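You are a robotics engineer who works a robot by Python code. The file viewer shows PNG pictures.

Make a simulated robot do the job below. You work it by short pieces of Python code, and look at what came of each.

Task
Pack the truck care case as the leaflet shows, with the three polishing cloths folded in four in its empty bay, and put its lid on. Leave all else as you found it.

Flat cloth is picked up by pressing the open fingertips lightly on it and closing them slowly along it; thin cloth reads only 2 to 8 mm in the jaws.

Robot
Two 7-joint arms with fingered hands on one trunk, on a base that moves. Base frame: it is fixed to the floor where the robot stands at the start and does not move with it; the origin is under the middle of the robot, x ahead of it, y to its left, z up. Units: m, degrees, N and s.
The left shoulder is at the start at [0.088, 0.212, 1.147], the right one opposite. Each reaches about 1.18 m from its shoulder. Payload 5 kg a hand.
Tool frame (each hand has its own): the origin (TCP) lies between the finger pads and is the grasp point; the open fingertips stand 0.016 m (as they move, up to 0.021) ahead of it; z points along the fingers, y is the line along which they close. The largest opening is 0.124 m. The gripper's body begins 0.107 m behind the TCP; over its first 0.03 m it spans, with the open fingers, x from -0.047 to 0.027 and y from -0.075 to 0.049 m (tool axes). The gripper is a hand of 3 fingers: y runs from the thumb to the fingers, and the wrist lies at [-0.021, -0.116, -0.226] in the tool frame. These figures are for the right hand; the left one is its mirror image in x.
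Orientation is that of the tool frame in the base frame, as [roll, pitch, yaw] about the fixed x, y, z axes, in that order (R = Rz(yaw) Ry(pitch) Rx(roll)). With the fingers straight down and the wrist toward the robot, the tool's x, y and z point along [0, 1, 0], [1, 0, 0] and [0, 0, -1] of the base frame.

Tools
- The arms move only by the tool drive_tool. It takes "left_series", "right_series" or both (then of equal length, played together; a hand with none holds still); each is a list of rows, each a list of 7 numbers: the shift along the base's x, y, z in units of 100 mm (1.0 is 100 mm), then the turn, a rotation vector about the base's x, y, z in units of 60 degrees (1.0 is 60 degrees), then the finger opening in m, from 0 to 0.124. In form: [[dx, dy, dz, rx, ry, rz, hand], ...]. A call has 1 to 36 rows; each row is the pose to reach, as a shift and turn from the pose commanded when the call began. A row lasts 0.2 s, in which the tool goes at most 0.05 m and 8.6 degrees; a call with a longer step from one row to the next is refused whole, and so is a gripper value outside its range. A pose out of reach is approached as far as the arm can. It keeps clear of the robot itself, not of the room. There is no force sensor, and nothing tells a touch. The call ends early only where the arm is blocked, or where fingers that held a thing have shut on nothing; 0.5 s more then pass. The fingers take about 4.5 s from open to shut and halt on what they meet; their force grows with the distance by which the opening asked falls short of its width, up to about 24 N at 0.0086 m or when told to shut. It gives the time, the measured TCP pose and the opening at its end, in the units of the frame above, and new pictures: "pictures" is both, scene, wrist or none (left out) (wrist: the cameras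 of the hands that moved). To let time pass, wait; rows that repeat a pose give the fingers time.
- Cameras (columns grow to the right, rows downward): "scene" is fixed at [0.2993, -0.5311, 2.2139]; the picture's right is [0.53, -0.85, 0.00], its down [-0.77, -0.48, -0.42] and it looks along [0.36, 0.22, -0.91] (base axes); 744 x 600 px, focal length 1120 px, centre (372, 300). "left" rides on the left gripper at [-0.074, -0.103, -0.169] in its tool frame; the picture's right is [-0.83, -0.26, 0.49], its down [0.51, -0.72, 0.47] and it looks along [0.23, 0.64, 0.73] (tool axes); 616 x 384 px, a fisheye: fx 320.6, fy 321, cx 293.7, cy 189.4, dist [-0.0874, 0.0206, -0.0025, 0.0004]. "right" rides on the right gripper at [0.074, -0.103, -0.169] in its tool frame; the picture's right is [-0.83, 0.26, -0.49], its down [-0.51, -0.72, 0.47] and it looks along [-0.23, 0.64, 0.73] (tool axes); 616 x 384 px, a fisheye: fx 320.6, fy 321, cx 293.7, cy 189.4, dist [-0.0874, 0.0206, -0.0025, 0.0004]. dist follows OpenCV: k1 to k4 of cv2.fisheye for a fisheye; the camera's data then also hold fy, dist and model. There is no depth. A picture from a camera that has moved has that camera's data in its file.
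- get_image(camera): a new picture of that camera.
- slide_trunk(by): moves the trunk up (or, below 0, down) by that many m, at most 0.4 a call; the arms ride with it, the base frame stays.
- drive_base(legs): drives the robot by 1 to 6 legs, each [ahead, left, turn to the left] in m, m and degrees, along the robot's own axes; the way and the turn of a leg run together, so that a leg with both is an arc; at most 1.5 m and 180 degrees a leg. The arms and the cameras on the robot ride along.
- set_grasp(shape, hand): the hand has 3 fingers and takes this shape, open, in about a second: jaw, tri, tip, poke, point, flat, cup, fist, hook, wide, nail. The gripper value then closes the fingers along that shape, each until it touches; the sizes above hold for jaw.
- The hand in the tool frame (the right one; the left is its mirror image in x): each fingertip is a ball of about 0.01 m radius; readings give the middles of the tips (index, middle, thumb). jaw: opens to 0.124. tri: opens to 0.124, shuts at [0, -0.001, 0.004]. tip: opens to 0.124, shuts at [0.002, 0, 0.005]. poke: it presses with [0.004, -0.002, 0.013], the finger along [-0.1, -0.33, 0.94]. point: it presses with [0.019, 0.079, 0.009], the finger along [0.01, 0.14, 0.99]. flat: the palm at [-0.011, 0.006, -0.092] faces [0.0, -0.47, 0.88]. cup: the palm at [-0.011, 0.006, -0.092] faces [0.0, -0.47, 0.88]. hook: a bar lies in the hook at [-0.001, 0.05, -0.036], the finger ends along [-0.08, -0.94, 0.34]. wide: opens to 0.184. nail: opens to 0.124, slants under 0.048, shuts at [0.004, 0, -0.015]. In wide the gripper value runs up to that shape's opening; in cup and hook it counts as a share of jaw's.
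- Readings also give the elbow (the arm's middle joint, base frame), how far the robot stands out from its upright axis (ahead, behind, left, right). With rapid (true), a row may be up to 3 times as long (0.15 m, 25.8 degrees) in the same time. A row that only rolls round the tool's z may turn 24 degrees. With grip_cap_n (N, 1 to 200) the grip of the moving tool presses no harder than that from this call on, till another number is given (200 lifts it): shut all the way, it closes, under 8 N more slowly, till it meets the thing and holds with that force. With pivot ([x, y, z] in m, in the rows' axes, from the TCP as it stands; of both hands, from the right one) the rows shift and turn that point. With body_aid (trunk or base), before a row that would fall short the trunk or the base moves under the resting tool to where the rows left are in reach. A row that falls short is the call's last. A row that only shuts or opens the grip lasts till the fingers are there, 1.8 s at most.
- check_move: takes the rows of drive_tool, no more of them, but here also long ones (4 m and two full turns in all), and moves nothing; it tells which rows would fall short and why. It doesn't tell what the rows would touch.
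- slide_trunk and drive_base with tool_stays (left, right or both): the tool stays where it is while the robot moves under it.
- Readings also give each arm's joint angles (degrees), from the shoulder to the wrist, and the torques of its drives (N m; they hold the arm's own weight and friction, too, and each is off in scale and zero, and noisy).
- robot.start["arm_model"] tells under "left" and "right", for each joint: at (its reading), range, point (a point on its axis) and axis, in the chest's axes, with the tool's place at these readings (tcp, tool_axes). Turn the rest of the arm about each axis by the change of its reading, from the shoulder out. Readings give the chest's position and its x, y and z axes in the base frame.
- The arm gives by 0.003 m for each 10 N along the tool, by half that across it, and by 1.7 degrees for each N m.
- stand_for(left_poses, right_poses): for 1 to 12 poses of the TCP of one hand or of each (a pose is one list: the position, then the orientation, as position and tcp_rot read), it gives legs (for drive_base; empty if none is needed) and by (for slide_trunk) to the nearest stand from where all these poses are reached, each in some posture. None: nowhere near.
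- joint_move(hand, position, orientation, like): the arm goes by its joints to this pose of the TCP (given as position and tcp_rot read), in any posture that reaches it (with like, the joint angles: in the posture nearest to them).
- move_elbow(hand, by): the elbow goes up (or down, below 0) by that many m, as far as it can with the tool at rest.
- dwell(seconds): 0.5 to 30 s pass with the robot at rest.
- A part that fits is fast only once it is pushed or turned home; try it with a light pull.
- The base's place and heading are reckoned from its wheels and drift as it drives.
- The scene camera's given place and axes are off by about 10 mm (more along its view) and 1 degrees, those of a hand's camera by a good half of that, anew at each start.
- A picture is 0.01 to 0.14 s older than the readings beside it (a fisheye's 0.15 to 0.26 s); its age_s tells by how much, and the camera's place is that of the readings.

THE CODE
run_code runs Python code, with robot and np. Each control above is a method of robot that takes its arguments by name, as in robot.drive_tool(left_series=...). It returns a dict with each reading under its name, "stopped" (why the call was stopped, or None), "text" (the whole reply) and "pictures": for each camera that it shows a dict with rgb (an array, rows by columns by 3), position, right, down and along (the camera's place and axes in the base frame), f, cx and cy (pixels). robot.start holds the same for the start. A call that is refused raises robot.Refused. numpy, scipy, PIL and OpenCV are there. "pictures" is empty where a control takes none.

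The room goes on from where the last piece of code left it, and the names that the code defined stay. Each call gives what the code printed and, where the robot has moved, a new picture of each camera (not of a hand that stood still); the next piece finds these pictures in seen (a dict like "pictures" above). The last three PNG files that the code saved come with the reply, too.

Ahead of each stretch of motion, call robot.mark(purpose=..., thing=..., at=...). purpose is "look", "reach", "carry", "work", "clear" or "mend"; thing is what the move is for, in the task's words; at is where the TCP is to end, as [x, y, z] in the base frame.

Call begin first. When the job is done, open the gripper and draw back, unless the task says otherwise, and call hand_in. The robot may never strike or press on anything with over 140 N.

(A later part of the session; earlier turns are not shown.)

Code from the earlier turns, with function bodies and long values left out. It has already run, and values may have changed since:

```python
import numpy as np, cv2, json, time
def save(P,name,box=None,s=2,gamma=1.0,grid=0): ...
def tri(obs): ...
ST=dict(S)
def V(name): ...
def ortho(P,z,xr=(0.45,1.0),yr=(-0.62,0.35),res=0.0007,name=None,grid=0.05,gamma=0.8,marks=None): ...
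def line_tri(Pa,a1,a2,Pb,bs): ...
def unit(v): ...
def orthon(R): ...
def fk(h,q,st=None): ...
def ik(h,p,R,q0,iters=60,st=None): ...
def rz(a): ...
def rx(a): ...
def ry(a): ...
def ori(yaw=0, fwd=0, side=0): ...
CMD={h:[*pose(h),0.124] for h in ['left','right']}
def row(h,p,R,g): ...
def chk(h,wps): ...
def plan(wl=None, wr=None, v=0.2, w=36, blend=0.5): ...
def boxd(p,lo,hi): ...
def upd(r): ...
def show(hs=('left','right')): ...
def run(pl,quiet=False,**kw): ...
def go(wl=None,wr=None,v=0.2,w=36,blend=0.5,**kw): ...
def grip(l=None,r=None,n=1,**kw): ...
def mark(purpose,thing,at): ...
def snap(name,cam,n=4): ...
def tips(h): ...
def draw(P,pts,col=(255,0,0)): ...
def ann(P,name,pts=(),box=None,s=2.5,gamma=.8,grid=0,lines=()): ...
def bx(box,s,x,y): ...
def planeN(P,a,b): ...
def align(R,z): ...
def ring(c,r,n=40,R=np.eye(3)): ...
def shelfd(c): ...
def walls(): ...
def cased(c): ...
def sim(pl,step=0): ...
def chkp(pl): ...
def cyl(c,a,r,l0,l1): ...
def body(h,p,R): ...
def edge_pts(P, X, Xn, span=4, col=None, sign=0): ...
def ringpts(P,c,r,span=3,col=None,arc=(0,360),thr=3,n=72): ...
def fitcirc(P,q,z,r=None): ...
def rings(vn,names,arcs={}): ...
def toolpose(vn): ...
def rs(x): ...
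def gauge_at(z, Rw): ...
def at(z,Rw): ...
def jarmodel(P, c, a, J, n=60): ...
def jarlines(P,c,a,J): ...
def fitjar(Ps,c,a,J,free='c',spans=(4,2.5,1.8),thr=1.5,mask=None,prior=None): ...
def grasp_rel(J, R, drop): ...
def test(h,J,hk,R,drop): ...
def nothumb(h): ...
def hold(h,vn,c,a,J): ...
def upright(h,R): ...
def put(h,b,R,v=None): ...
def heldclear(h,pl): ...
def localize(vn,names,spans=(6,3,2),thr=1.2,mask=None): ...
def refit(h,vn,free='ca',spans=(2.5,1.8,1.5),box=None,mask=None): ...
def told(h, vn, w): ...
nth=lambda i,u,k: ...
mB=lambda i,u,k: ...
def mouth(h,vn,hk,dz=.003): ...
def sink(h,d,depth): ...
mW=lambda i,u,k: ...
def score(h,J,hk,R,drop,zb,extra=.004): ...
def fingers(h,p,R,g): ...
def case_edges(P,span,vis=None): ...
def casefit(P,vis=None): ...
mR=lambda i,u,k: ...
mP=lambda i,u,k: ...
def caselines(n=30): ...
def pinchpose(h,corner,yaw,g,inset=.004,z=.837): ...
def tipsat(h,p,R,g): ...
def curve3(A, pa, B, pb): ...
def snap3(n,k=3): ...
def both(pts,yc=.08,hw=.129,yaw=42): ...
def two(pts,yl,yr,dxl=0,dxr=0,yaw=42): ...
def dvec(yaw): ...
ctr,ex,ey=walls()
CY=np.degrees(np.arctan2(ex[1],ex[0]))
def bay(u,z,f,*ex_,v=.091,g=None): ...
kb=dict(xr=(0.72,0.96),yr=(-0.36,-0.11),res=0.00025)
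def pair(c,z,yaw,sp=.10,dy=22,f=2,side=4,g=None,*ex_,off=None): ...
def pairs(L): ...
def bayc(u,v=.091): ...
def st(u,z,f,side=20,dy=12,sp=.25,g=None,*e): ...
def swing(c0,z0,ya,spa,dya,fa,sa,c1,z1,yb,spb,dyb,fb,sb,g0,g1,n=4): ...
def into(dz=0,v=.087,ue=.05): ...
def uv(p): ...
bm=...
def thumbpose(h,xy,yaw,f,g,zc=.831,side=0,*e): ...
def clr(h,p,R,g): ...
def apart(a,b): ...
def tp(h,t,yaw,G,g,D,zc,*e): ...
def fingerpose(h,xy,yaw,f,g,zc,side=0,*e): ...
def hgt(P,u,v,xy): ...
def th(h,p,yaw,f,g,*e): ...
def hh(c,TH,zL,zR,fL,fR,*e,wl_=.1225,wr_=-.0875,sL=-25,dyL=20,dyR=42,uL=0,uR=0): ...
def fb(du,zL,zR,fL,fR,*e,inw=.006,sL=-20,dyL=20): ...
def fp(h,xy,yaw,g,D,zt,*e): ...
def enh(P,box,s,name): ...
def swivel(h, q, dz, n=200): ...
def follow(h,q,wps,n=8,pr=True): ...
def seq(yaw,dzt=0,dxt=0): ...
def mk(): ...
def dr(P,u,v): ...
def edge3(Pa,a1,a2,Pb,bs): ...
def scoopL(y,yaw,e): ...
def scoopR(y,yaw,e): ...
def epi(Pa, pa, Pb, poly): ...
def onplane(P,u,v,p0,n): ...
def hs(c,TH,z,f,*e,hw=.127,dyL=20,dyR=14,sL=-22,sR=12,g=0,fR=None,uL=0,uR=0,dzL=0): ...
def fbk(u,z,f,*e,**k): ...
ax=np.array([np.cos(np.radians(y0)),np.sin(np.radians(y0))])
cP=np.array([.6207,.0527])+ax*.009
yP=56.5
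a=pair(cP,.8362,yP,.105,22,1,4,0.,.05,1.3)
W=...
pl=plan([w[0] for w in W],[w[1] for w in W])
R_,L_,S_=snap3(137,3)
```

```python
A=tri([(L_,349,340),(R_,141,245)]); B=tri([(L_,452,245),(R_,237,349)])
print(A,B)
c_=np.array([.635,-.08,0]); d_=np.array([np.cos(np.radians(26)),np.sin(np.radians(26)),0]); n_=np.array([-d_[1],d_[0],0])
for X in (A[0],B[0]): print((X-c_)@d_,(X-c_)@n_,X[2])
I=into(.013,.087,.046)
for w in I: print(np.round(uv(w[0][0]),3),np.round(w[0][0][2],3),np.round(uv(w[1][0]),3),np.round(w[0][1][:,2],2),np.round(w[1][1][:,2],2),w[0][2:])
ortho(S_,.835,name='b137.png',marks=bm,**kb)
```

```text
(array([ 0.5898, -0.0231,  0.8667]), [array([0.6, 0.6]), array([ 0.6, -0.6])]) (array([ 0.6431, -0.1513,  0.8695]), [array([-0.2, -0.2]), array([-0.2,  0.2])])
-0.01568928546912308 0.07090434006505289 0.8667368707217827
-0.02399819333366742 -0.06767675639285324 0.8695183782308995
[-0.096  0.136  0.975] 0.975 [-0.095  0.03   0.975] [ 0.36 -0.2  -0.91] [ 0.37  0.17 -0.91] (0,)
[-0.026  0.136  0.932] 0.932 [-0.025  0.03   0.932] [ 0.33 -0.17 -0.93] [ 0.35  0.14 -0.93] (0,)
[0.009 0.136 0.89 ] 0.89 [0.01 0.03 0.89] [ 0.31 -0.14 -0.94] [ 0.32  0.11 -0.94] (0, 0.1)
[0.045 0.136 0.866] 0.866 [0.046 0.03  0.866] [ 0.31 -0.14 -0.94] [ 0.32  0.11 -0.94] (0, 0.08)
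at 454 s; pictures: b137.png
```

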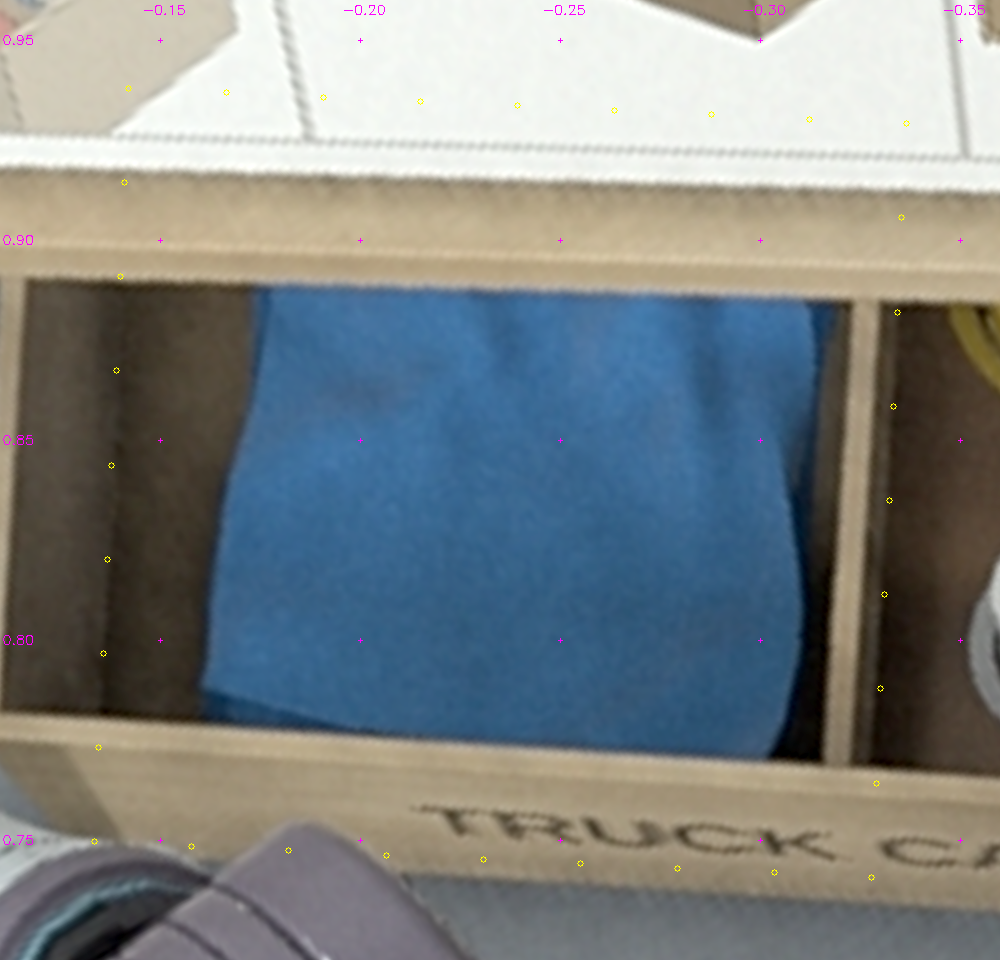

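```python
vG=.091
I=into(.013,vG,.043)
W=[pair(bayc(-.18,vG),.995,CY,.102,22,18,2,0.,.15)]+I
pl=plan([w[0] for w in W],[w[1] for w in W]); sim(pl,3); print(chkp(pl))
```

```text
left 0 [ 0.613 -0.04   0.995] [121.  24. -84. 110.  41. -90.  88.] elbow [0.39 0.42 1.15] wrist [ 0.451 -0.012  1.189] shelf 0.132 case 0.209 fing 0.157
left 3 [ 0.635 -0.104  0.995] [121.  20. -85. 105.  40. -79.  79.] elbow [0.4  0.39 1.14] wrist [ 0.474 -0.041  1.181] shelf 0.114 case 0.181 fing 0.124
left 6 [ 0.672 -0.171  0.992] [120.  16. -86.  96.  39. -64.  68.] elbow [0.41 0.36 1.14] wrist [ 0.517 -0.072  1.168] shelf 0.090 case 0.159 fing 0.092
left 9 [ 0.772 -0.183  0.958] [118.  11. -87.  80.  36. -51.  62.] elbow [0.41 0.32 1.11] wrist [ 0.607 -0.077  1.119] shelf 0.082 case 0.100 fing 0.038
left 12 [ 0.837 -0.186  0.907] [116.   5. -89.  63.  41. -43.  54.] elbow [0.41 0.27 1.1 ] wrist [ 0.675 -0.087  1.076] shelf 0.060 case 0.050 fing 0.027
left 15 [ 0.874 -0.188  0.873] [115.   0. -90.  51.  45. -37.  47.] elbow [0.41 0.23 1.09] wrist [ 0.713 -0.091  1.046] shelf 0.067 case 0.021 fing 0.017
left 17 [ 0.884 -0.188  0.866] [114.  -1. -90.  48.  47. -36.  45.] elbow [0.41 0.22 1.08] wrist [ 0.723 -0.091  1.038] shelf 0.071 case 0.014 fing 0.014
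left 18 rows; clear shelf 0.060 case 0.014 fingers-case 0.014 table 0.091; ik err 0.0001; max dq 7 [114.  -1. -90.  48.  47. -36.  45.]
right 0 [ 0.657 -0.139  0.995] [124.  58. -88.  99. 102. -45.  -9.] elbow [ 0.22 -0.55  1.16] wrist [ 0.574 -0.281  1.189] shelf 0.089 case 0.163 fing 0.102
right 3 [ 0.657 -0.207  0.995] [126.  65. -90. 104.  89. -40.   7.] elbow [ 0.17 -0.58  1.17] wrist [ 0.535 -0.328  1.182] shelf 0.092 case 0.165 fing 0.101
right 6 [ 0.67  -0.278  0.992] [125.  70. -92. 106.  73. -37.  24.] elbow [ 0.13 -0.6   1.16] wrist [ 0.511 -0.37   1.168] shelf 0.089 case 0.158 fing 0.090
right 9 [ 0.769 -0.289  0.958] [121.  62. -93.  91.  73. -27.  21.] elbow [ 0.19 -0.57  1.15] wrist [ 0.594 -0.38   1.119] shelf 0.084 case 0.100 fing 0.039
right 12 [ 0.833 -0.292  0.907] [119.  53. -94.  77.  80. -25.  11.] elbow [ 0.25 -0.52  1.13] wrist [ 0.663 -0.376  1.076] shelf 0.063 case 0.052 fing 0.032
right 15 [ 0.87  -0.294  0.873] [116.  48. -93.  68.  87. -24.   2.] elbow [ 0.28 -0.49  1.12] wrist [ 0.702 -0.376  1.046] shelf 0.069 case 0.044 fing 0.017
right 17 [ 0.88  -0.294  0.866] [115.  46. -92.  65.  90. -24.  -1.] elbow [ 0.29 -0.48  1.11] wrist [ 0.712 -0.376  1.038] shelf 0.073 case 0.037 fing 0.015
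right 18 rows; clear shelf 0.063 case 0.037 fingers-case 0.015 table 0.091; ik err 0.0001; max dq 7 [115.  46. -92.  65.  90. -24.  -1.]
 hands apart: min 0.041 at row 3, end 0.042
every row is in reach
left 
None
at 454 s; pictures: scene
```

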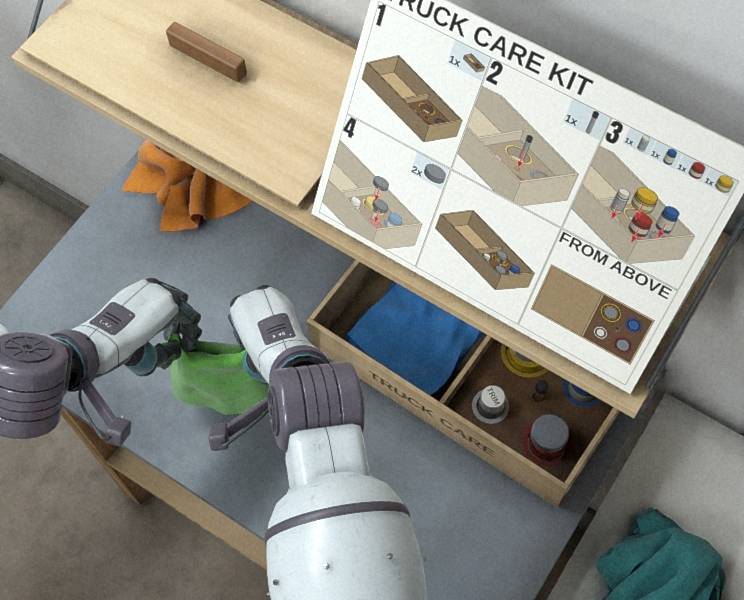

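```python
mark('carry','green polishing cloth',W[-1][0][0])
r=run(pl)
R_,L_,S_=snap3(138,3)
save(L_,'l138.png',None,2); save(R_,'r138.png',None,2)
save(S_,'s138.png',(250,200,600,480),3,.8)
```

```text
t 458.1 chest [-0.0807, 0.0505, 1.1629]
left pos [ 0.8835 -0.1875  0.8663] dev mm [-0.2  0.7  0.3] deg [ 0.  -0.1  0.1] grip 0.009 q [114.8, -0.7, -90.3, 48.2, 47.0, -35.9, 45.6] elbow [0.41, 0.2189, 1.085] tau [47.15, -2.31, 18.29, 1.97, -0.61, 1.5, -0.26]
right pos [ 0.8803 -0.2938  0.8665] dev mm [0.4 0.6 0.5] deg [0.2 0.3 0. ] grip 0.007 q [116.4, 46.3, -93.4, 65.1, 90.8, -24.0, -1.4] elbow [0.2888, -0.483, 1.11] tau [51.28, 4.0, 21.35, -1.11, 0.1, 2.12, -0.16]
at 458 s; pictures: scene, right, left, l138.png, r138.png, s138.png
```

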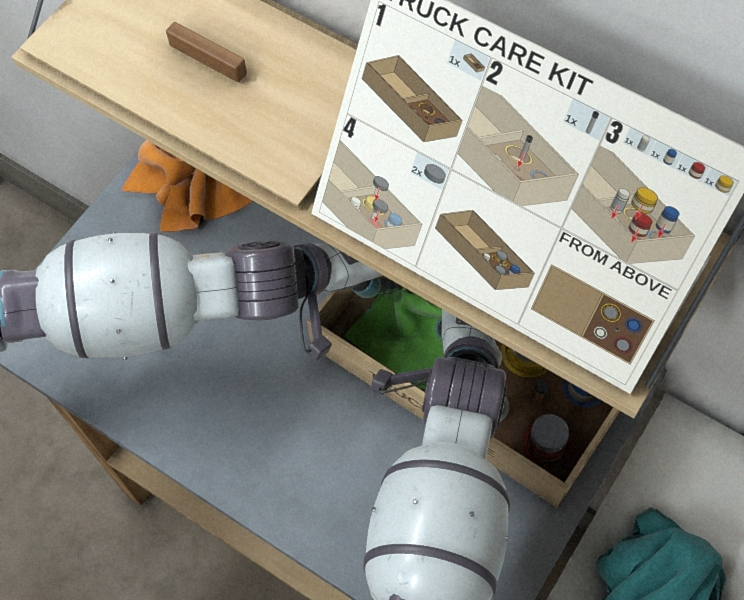

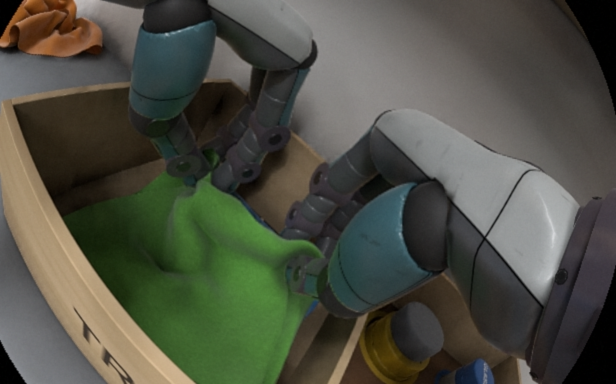

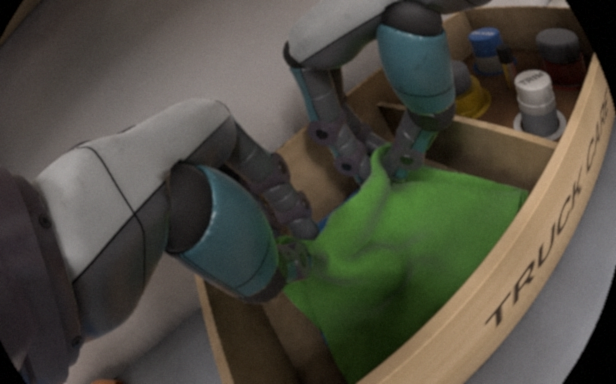

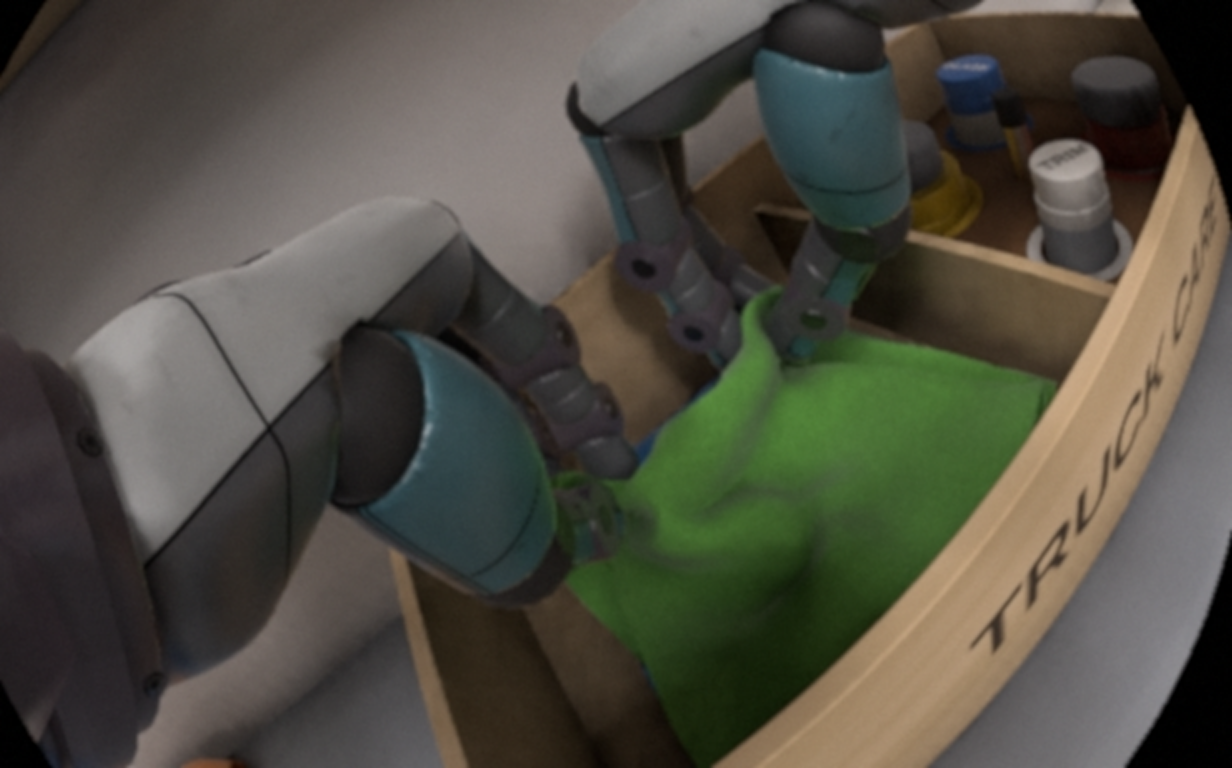

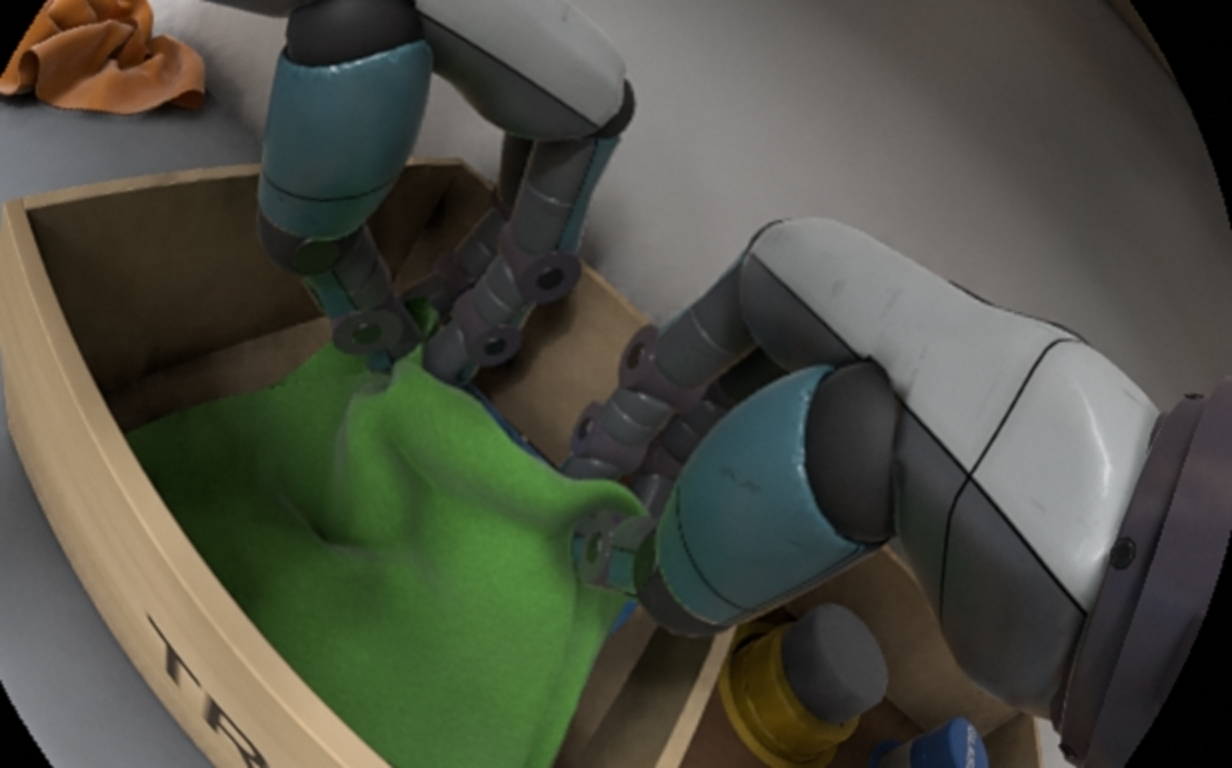

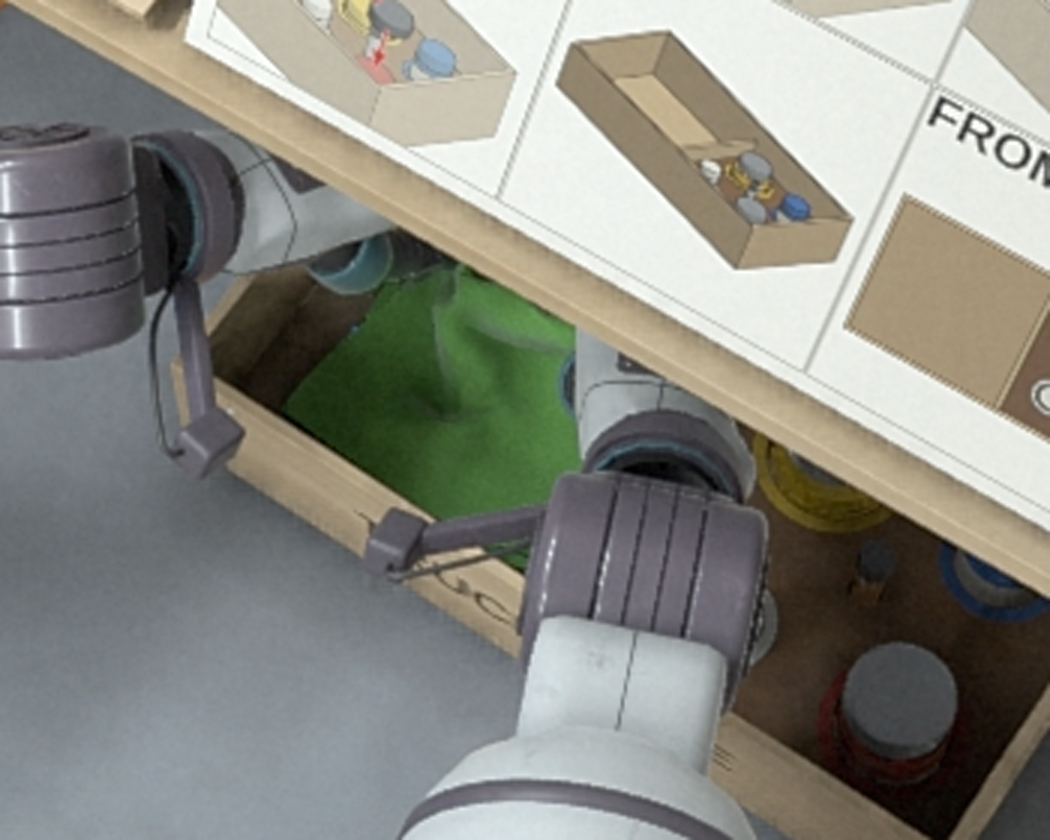

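```python
def rel(L):
    out=[]
    for h in ('left','right'):
        p,R=CMD[h][0].copy(),CMD[h][1].copy()
        out.append([(p+ex*du+np.array([0,0,dz]),R,g)+tuple(e) for du,dz,g,*e in L])
    return out
print(ex,ey)
wl,wr=rel([(0.001,0,.022,.05,.9),(.005,.019,.022,.05),(-.003,.044,.024,.08),(-.073,.092,.03,.14),(-.145,.12,.04,.16)])
pl=plan(wl,wr); sim(pl,0)
```

```text
[ 0.999  -0.0455 -0.0004] [ 0.0455  0.999  -0.    ]
left 17 rows; clear shelf 0.029 case 0.014 fingers-case 0.010 table 0.091; ik err 0.0001; max dq 6 [122.  12. -88.  84.  41. -57.  62.]
right 17 rows; clear shelf 0.032 case 0.037 fingers-case 0.009 table 0.091; ik err 0.0001; max dq 5 [128.  64. -96.  97.  72. -34.  24.]
 hands apart: min 0.034 at row 14, end 0.034
at 458 s; pictures: none, as the robot has not moved
```

```python
mark('clear','green polishing cloth',wl[-1][0])
r=run(pl)
R_,L_,S_=snap3(139,3)
save(L_,'l139.png',None,2); save(R_,'r139.png',None,2)
ortho(S_,.845,name='b139.png',marks=bm,**kb)
```

```text
t 463.0 chest [-0.0805, 0.0505, 1.1627]
left pos [ 0.7384 -0.1806  0.9863] dev mm [-0.4  1.   0.2] deg [ 0.  -0.2  0.2] grip 0.0393 q [122.0, 12.1, -88.0, 84.7, 40.6, -57.2, 62.6] elbow [0.412, 0.3261, 1.1462] tau [44.15, -1.29, 24.26, -0.77, -1.2, 0.98, -0.27]
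right pos [ 0.7352 -0.2875  0.9867] dev mm [0.2 0.3 0.6] deg [ 0.  -0.  -0.1] grip 0.0379 q [127.3, 64.1, -95.1, 96.9, 71.8, -34.1, 24.1] elbow [0.175, -0.577, 1.1669] tau [39.23, -1.03, 24.86, -1.71, -0.21, 1.86, -0.26]
at 463 s; pictures: scene, right, left, l139.png, r139.png, b139.png
```

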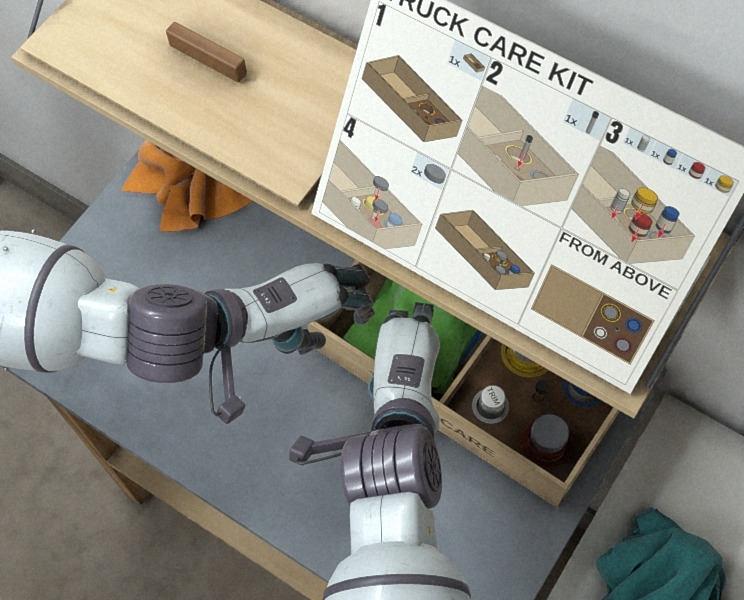

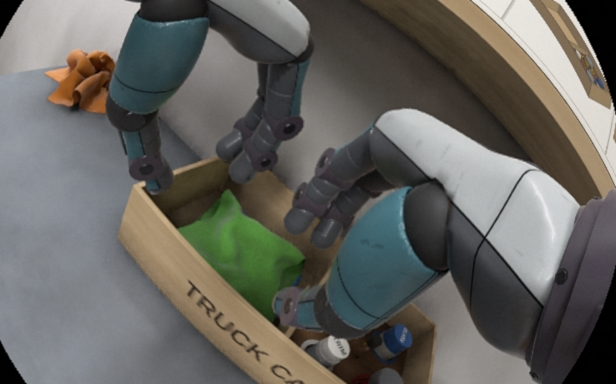

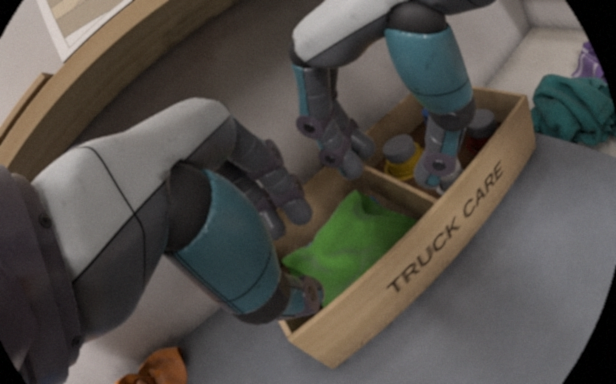

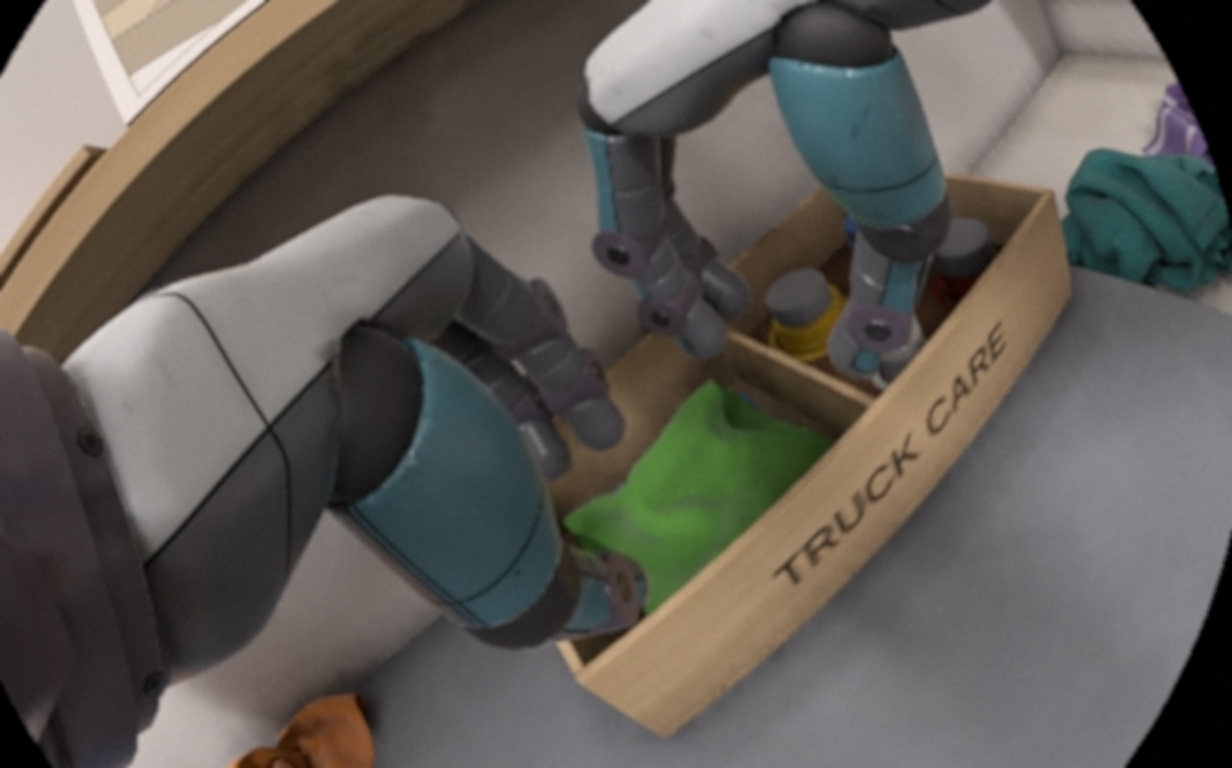

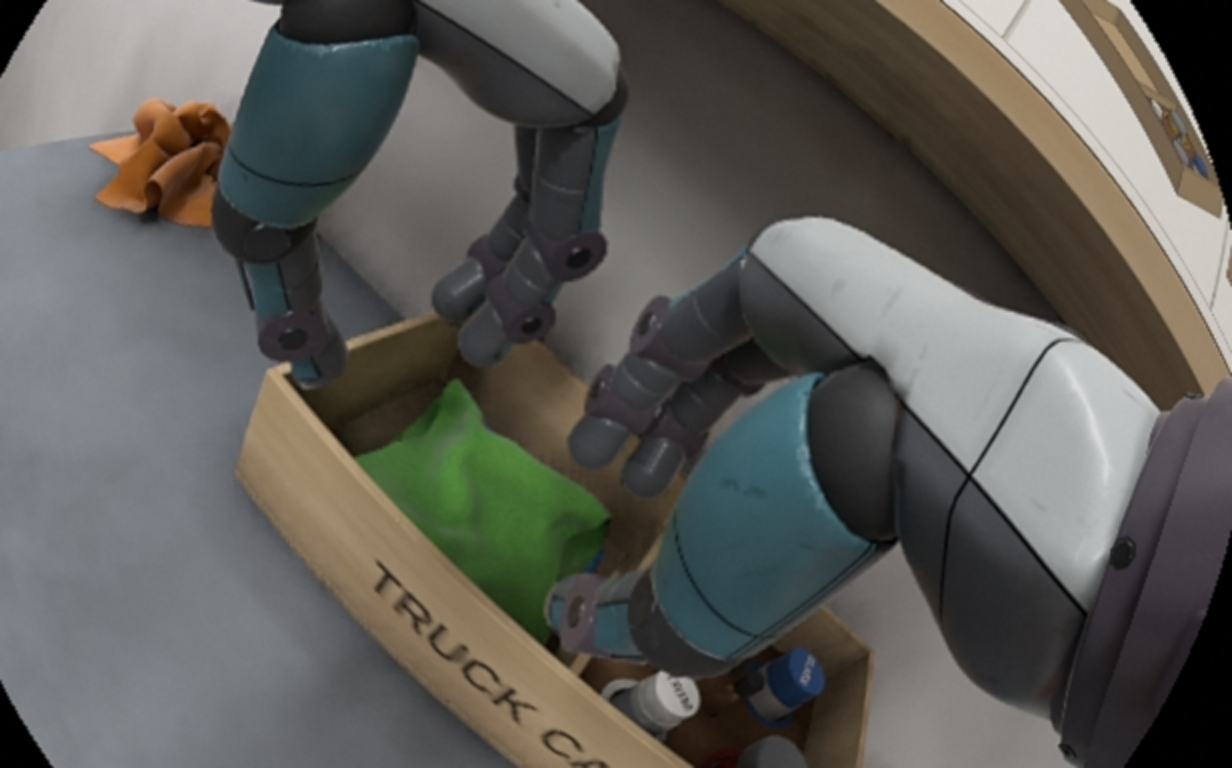

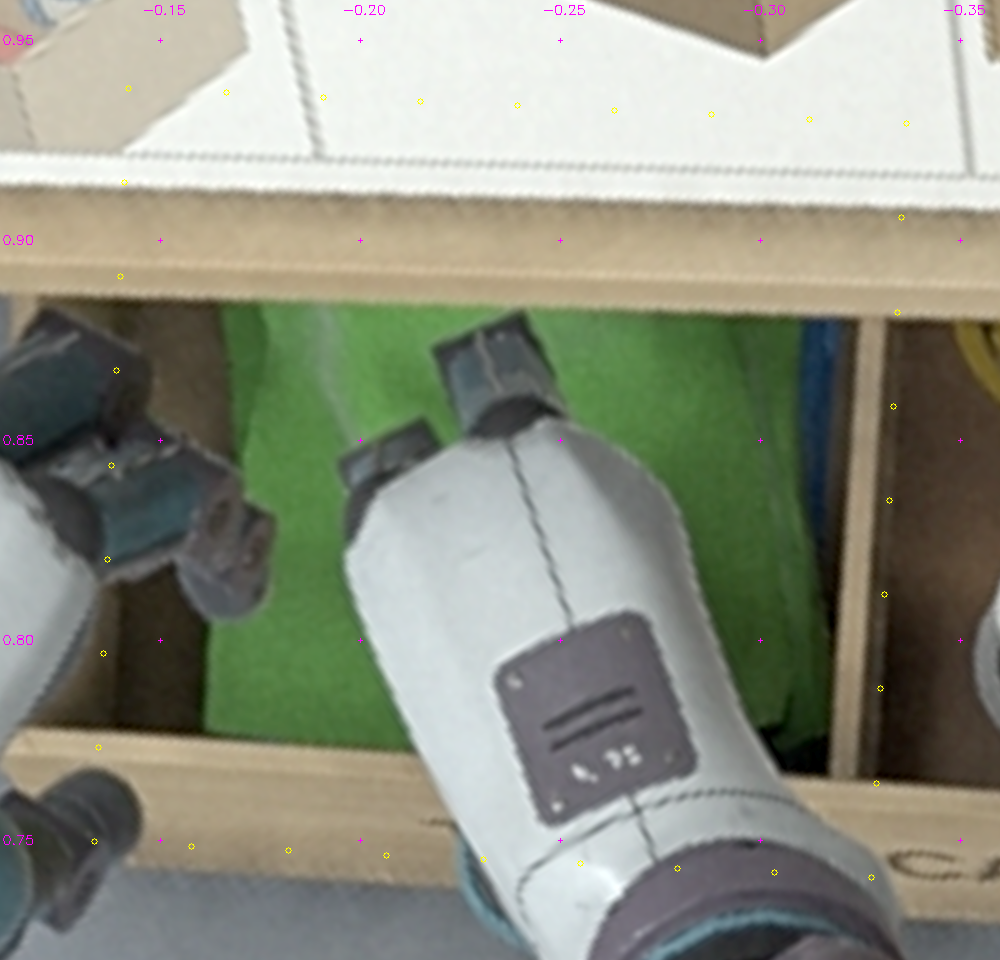

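```python
for a,b in [((356,191),(304,257.5)),((283.5,261),(228,190)),((340,260),(230,240))]:
    X,res=tri([(L_,*a),(R_,*b)]); print(np.round(uv(X),3),np.round(X,3),np.round(res,1))
save(S_,'s139.png',(105,125,265,245),7,.8,10)
save(V('r132'),'r132z.png',(145,0,275,85),8,.8,10)
save(V('r129'),'r129z.png',(235,90,350,170),9,.8,10)
```

```text
[0.075 0.027 0.863] [ 0.911 -0.303  0.863] [[ 0.   0.1]
 [ 0.1 -0.1]]
[0.074 0.166 0.859] [ 0.917 -0.164  0.859] [[-0.4 -0.5]
 [-0.4  0.4]]
[0.012 0.11  0.85 ] [ 0.852 -0.216  0.85 ] [[-1.  -1.2]
 [-1.1  1.1]]
at 463 s; pictures: s139.png, r132z.png, r129z.png
```

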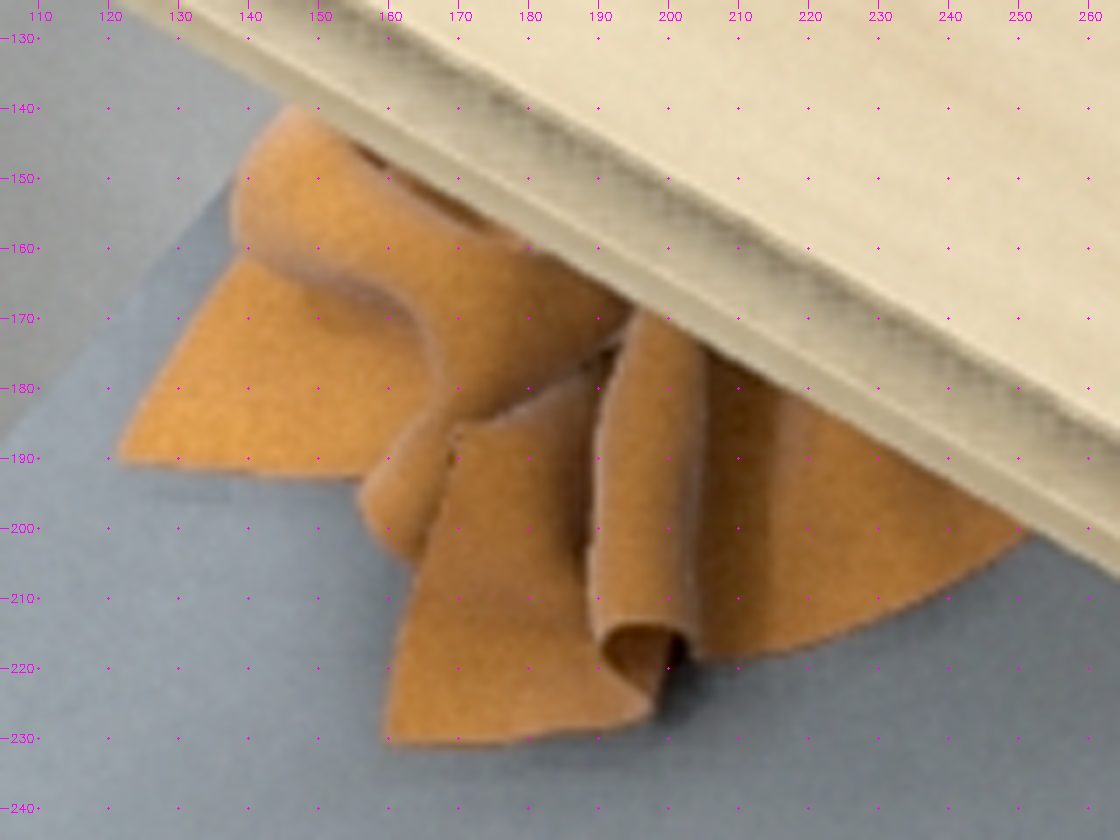

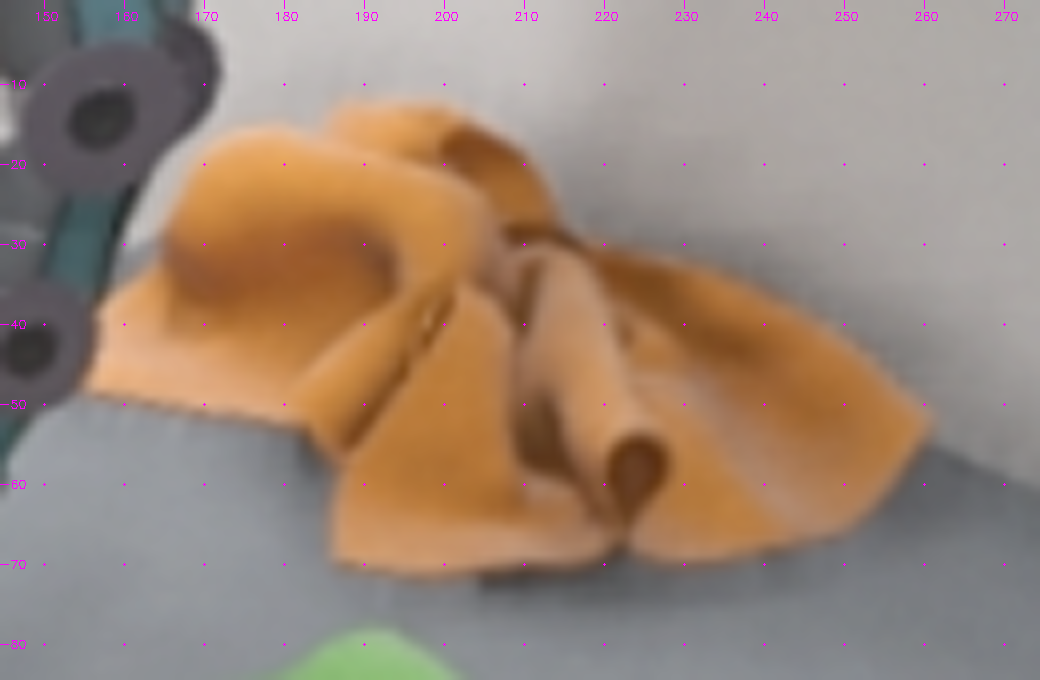

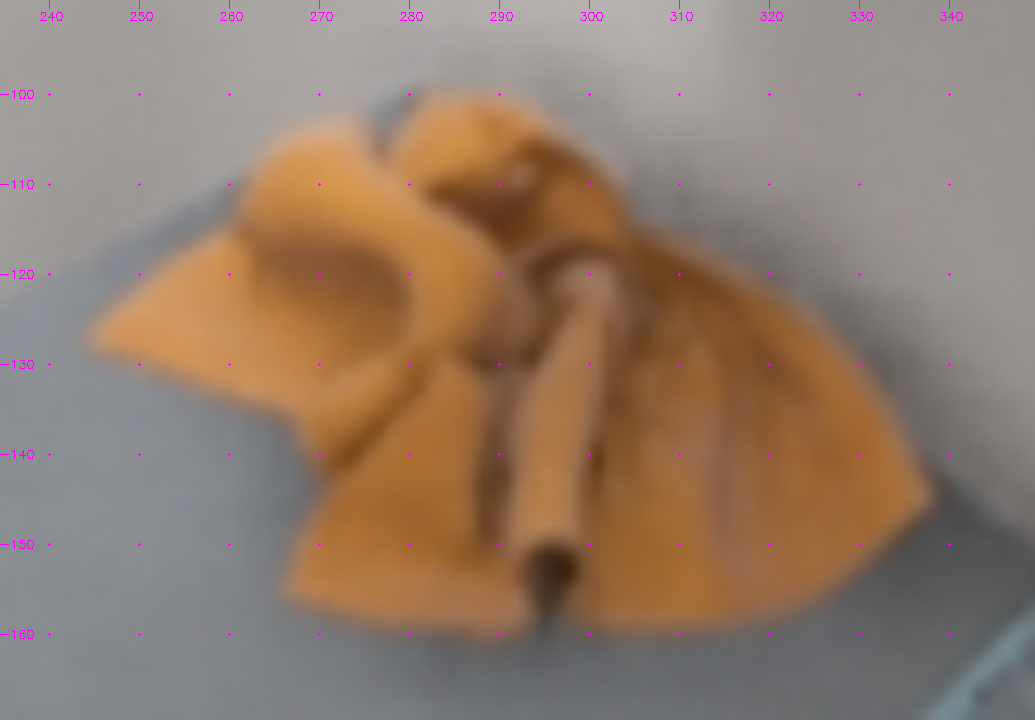

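```python
save(V('r131'),'r131z.png',(125,40,245,120),9,.7,10)
save(V('l130'),'l130z.png',(100,300,310,384),5,.7,10)
save(V('r138'),'r138z.png',(0,0,120,70),9,.7,10)
C_=tri([(V('r132'),261,52),(V('r129'),338.5,144.5),(V('r138'),102,52)]); print('C',C_)
print('A',tri([(S_,121.5,190.5),(V('r129'),244,127.5),(V('r130'),33,151)]))
print('B',tri([(S_,159.5,230.5),(V('r129'),266,156),(V('r132'),186,69.5)]))
print('tube top',tri([(S_,197,213.5),(V('r129'),296,150),(V('r132'),224,54)]))
print('pleat tip',tri([(S_,170,185),(V('r129'),284,129),(V('r132'),202,35)]))
print('loop top',tri([(S_,145,145),(V('r129'),271,104),(V('r132'),178,16)]))
```

```text
C (array([0.9651, 0.0667, 0.8287]), [array([-1.,  1.]), array([0.9, 0. ]), array([ 0.1, -1.3])])
A (array([0.8172, 0.247 , 0.8222]), [array([ 0.5, -0.6]), array([1.1, 0.1]), array([-1.7,  0.8])])
B (array([0.7909, 0.1605, 0.8201]), [array([-0.3,  0.2]), array([ 0.5, -0.1]), array([-0.4,  0.2])])
tube top (array([0.8298, 0.1173, 0.8511]), [array([-1.1, -0.3]), array([ 0.9, -0. ]), array([-0.4,  0.6])])
pleat tip (array([0.8429, 0.168 , 0.8651]), [array([0.6, 0.4]), array([0. , 0.1]), array([-0.5, -0.6])])
loop top (array([0.8764, 0.2341, 0.8725]), [array([1.3, 0.4]), array([0.1, 0.8]), array([-1.1, -1.4])])
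at 463 s; pictures: r131z.png, l130z.png, r138z.png
```

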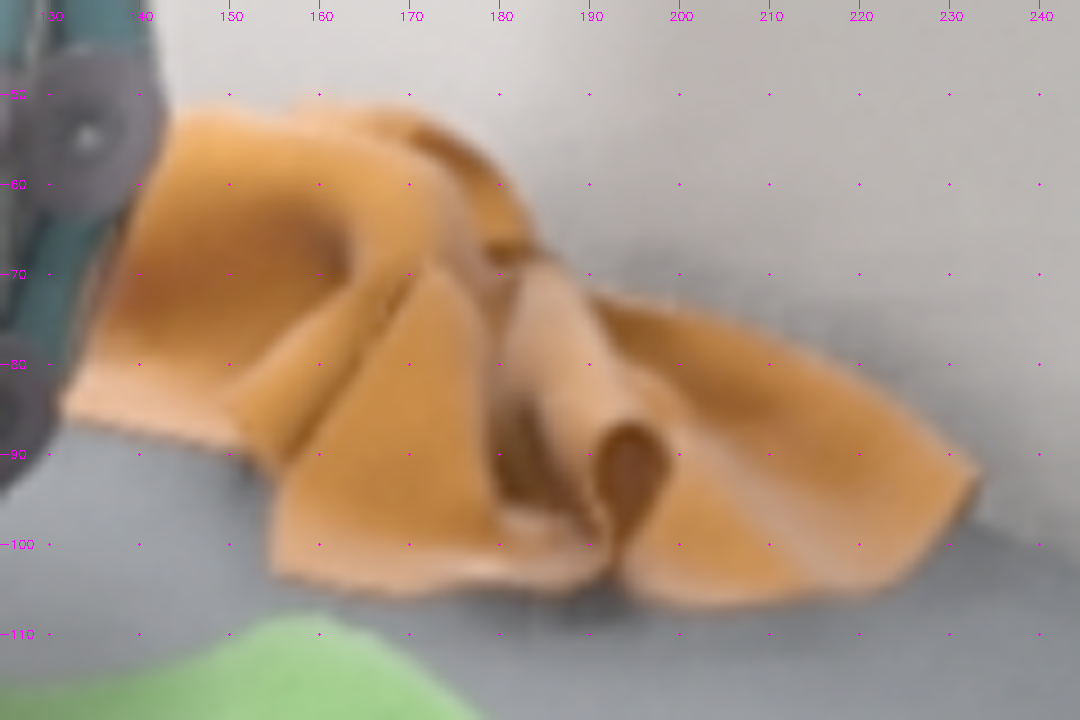

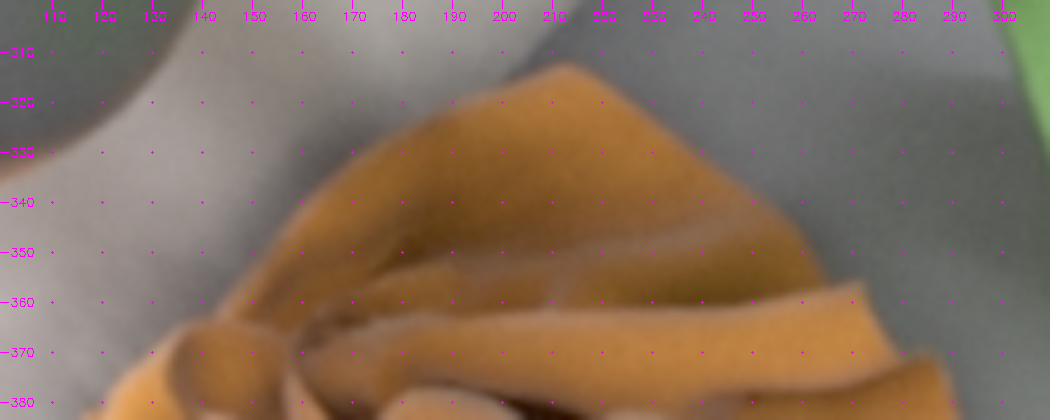

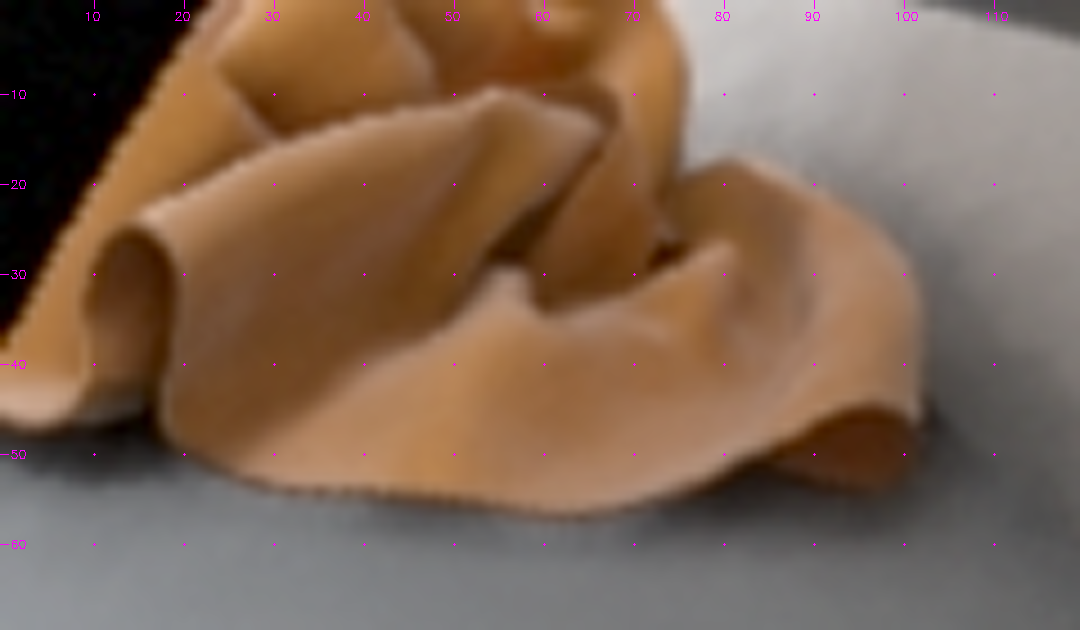

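```python
B0=np.array([.818,.150])
wr=[thumbpose('right',(.69,-.15),18,24,.05,.955,0,.22),thumbpose('right',(.75,.08),14,29,.065,.915,0,.22),thumbpose('right',B0+[-.008,-.002],12,30,.07,.865,0,.14),thumbpose('right',B0,12,30,.07,.8322,0,.05)]
wl=[thumbpose('left',(.70,.0),-26,24,.05,.955,0,.22),thumbpose('left',(.73,.25),-24,29,.065,.925,0,.22),thumbpose('left',(.77,.315),-24,30,.07,.905,0,.14),thumbpose('left',(.775,.315),-24,30,.07,.90,0,.05)]
pl=plan(wl,wr); sim(pl,3); print(chkp(pl))
```

```text
left 0 [ 0.738 -0.173  0.985] [122.  13. -88.  86.  41. -57.  62.] elbow [0.41 0.33 1.14] wrist [ 0.578 -0.076  1.157] shelf 0.064 case 0.138 fing 0.061
left 3 [ 0.731 -0.067  0.977] [120.  26. -88.  96.  38. -53.  62.] elbow [0.38 0.44 1.13] wrist [0.565 0.036 1.14 ] shelf 0.076 case 0.144 fing 0.079
left 6 [0.737 0.057 0.966] [119.  39. -88. 102.  37. -45.  59.] elbow [0.33 0.54 1.12] wrist [0.564 0.163 1.12 ] shelf 0.087 case 0.215 fing 0.165
left 9 [0.754 0.181 0.954] [118.  50. -89. 101.  40. -34.  53.] elbow [0.27 0.61 1.12] wrist [0.574 0.286 1.1  ] shelf 0.097 case 0.317 fing 0.280
left 12 [0.78  0.262 0.941] [118.  55. -92.  96.  45. -25.  46.] elbow [0.24 0.63 1.13] wrist [0.595 0.368 1.081] shelf 0.108 case 0.390 fing 0.359
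left 15 [0.804 0.298 0.93 ] [120.  55. -96.  90.  52. -19.  40.] elbow [0.24 0.63 1.13] wrist [0.618 0.404 1.068] shelf 0.123 case 0.423 fing 0.394
left 18 [0.808 0.299 0.927] [120.  54. -96.  89.  52. -18.  39.] elbow [0.25 0.63 1.13] wrist [0.622 0.405 1.064] shelf 0.127 case 0.423 fing 0.394
left 19 [0.808 0.299 0.926] [120.  54. -96.  89.  52. -18.  39.] elbow [0.25 0.63 1.13] wrist [0.622 0.405 1.064] shelf 0.128 case 0.423 fing 0.394
left 20 rows; clear shelf 0.064 case 0.135 fingers-case 0.060 table 0.146; ik err 0.0001; max dq 5 [120.  54. -96.  89.  52. -18.  39.]
right 0 [ 0.734 -0.281  0.985] [127.  64. -95.  98.  70. -34.  26.] elbow [ 0.18 -0.58  1.17] wrist [ 0.565 -0.363  1.157] shelf 0.064 case 0.137 fing 0.061
right 3 [ 0.724 -0.192  0.977] [124.  60. -93. 104.  52. -37.  46.] elbow [ 0.21 -0.56  1.16] wrist [ 0.547 -0.274  1.14 ] shelf 0.077 case 0.131 fing 0.060
right 6 [ 0.738 -0.082  0.963] [120.  50. -90. 105.  36. -45.  62.] elbow [ 0.27 -0.5   1.13] wrist [ 0.551 -0.161  1.117] shelf 0.089 case 0.120 fing 0.053
right 9 [0.77  0.032 0.947] [117.  36. -89.  99.  26. -51.  71.] elbow [ 0.34 -0.42  1.11] wrist [ 0.575 -0.042  1.092] shelf 0.102 case 0.154 fing 0.136
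right 12 [0.811 0.111 0.918] [114.  25. -89.  88.  20. -52.  74.] elbow [ 0.38 -0.33  1.08] wrist [0.61  0.042 1.058] shelf 0.122 case 0.196 fing 0.207
right 15 [0.848 0.148 0.884] [112.  18. -89.  78.  17. -50.  76.] elbow [ 0.39 -0.28  1.06] wrist [0.644 0.083 1.021] shelf 0.125 case 0.175 fing 0.240
right 18 [0.854 0.15  0.86 ] [110.  17. -90.  76.  15. -48.  77.] elbow [ 0.39 -0.27  1.05] wrist [0.65  0.085 0.998] shelf 0.141 case 0.163 fing 0.241
right 19 [0.854 0.15  0.858] [110.  17. -90.  75.  15. -48.  77.] elbow [ 0.39 -0.27  1.05] wrist [0.65  0.085 0.996] shelf 0.142 case 0.162 fing 0.241
right 20 rows; clear shelf 0.064 case 0.120 fingers-case 0.053 table 0.071; ik err 0.0001; max dq 8 [110.  17. -90.  75.  15. -48.  77.]
 hands apart: min 0.035 at row 0, end 0.086
every row is in reach
left 
None
at 463 s; pictures: scene
```

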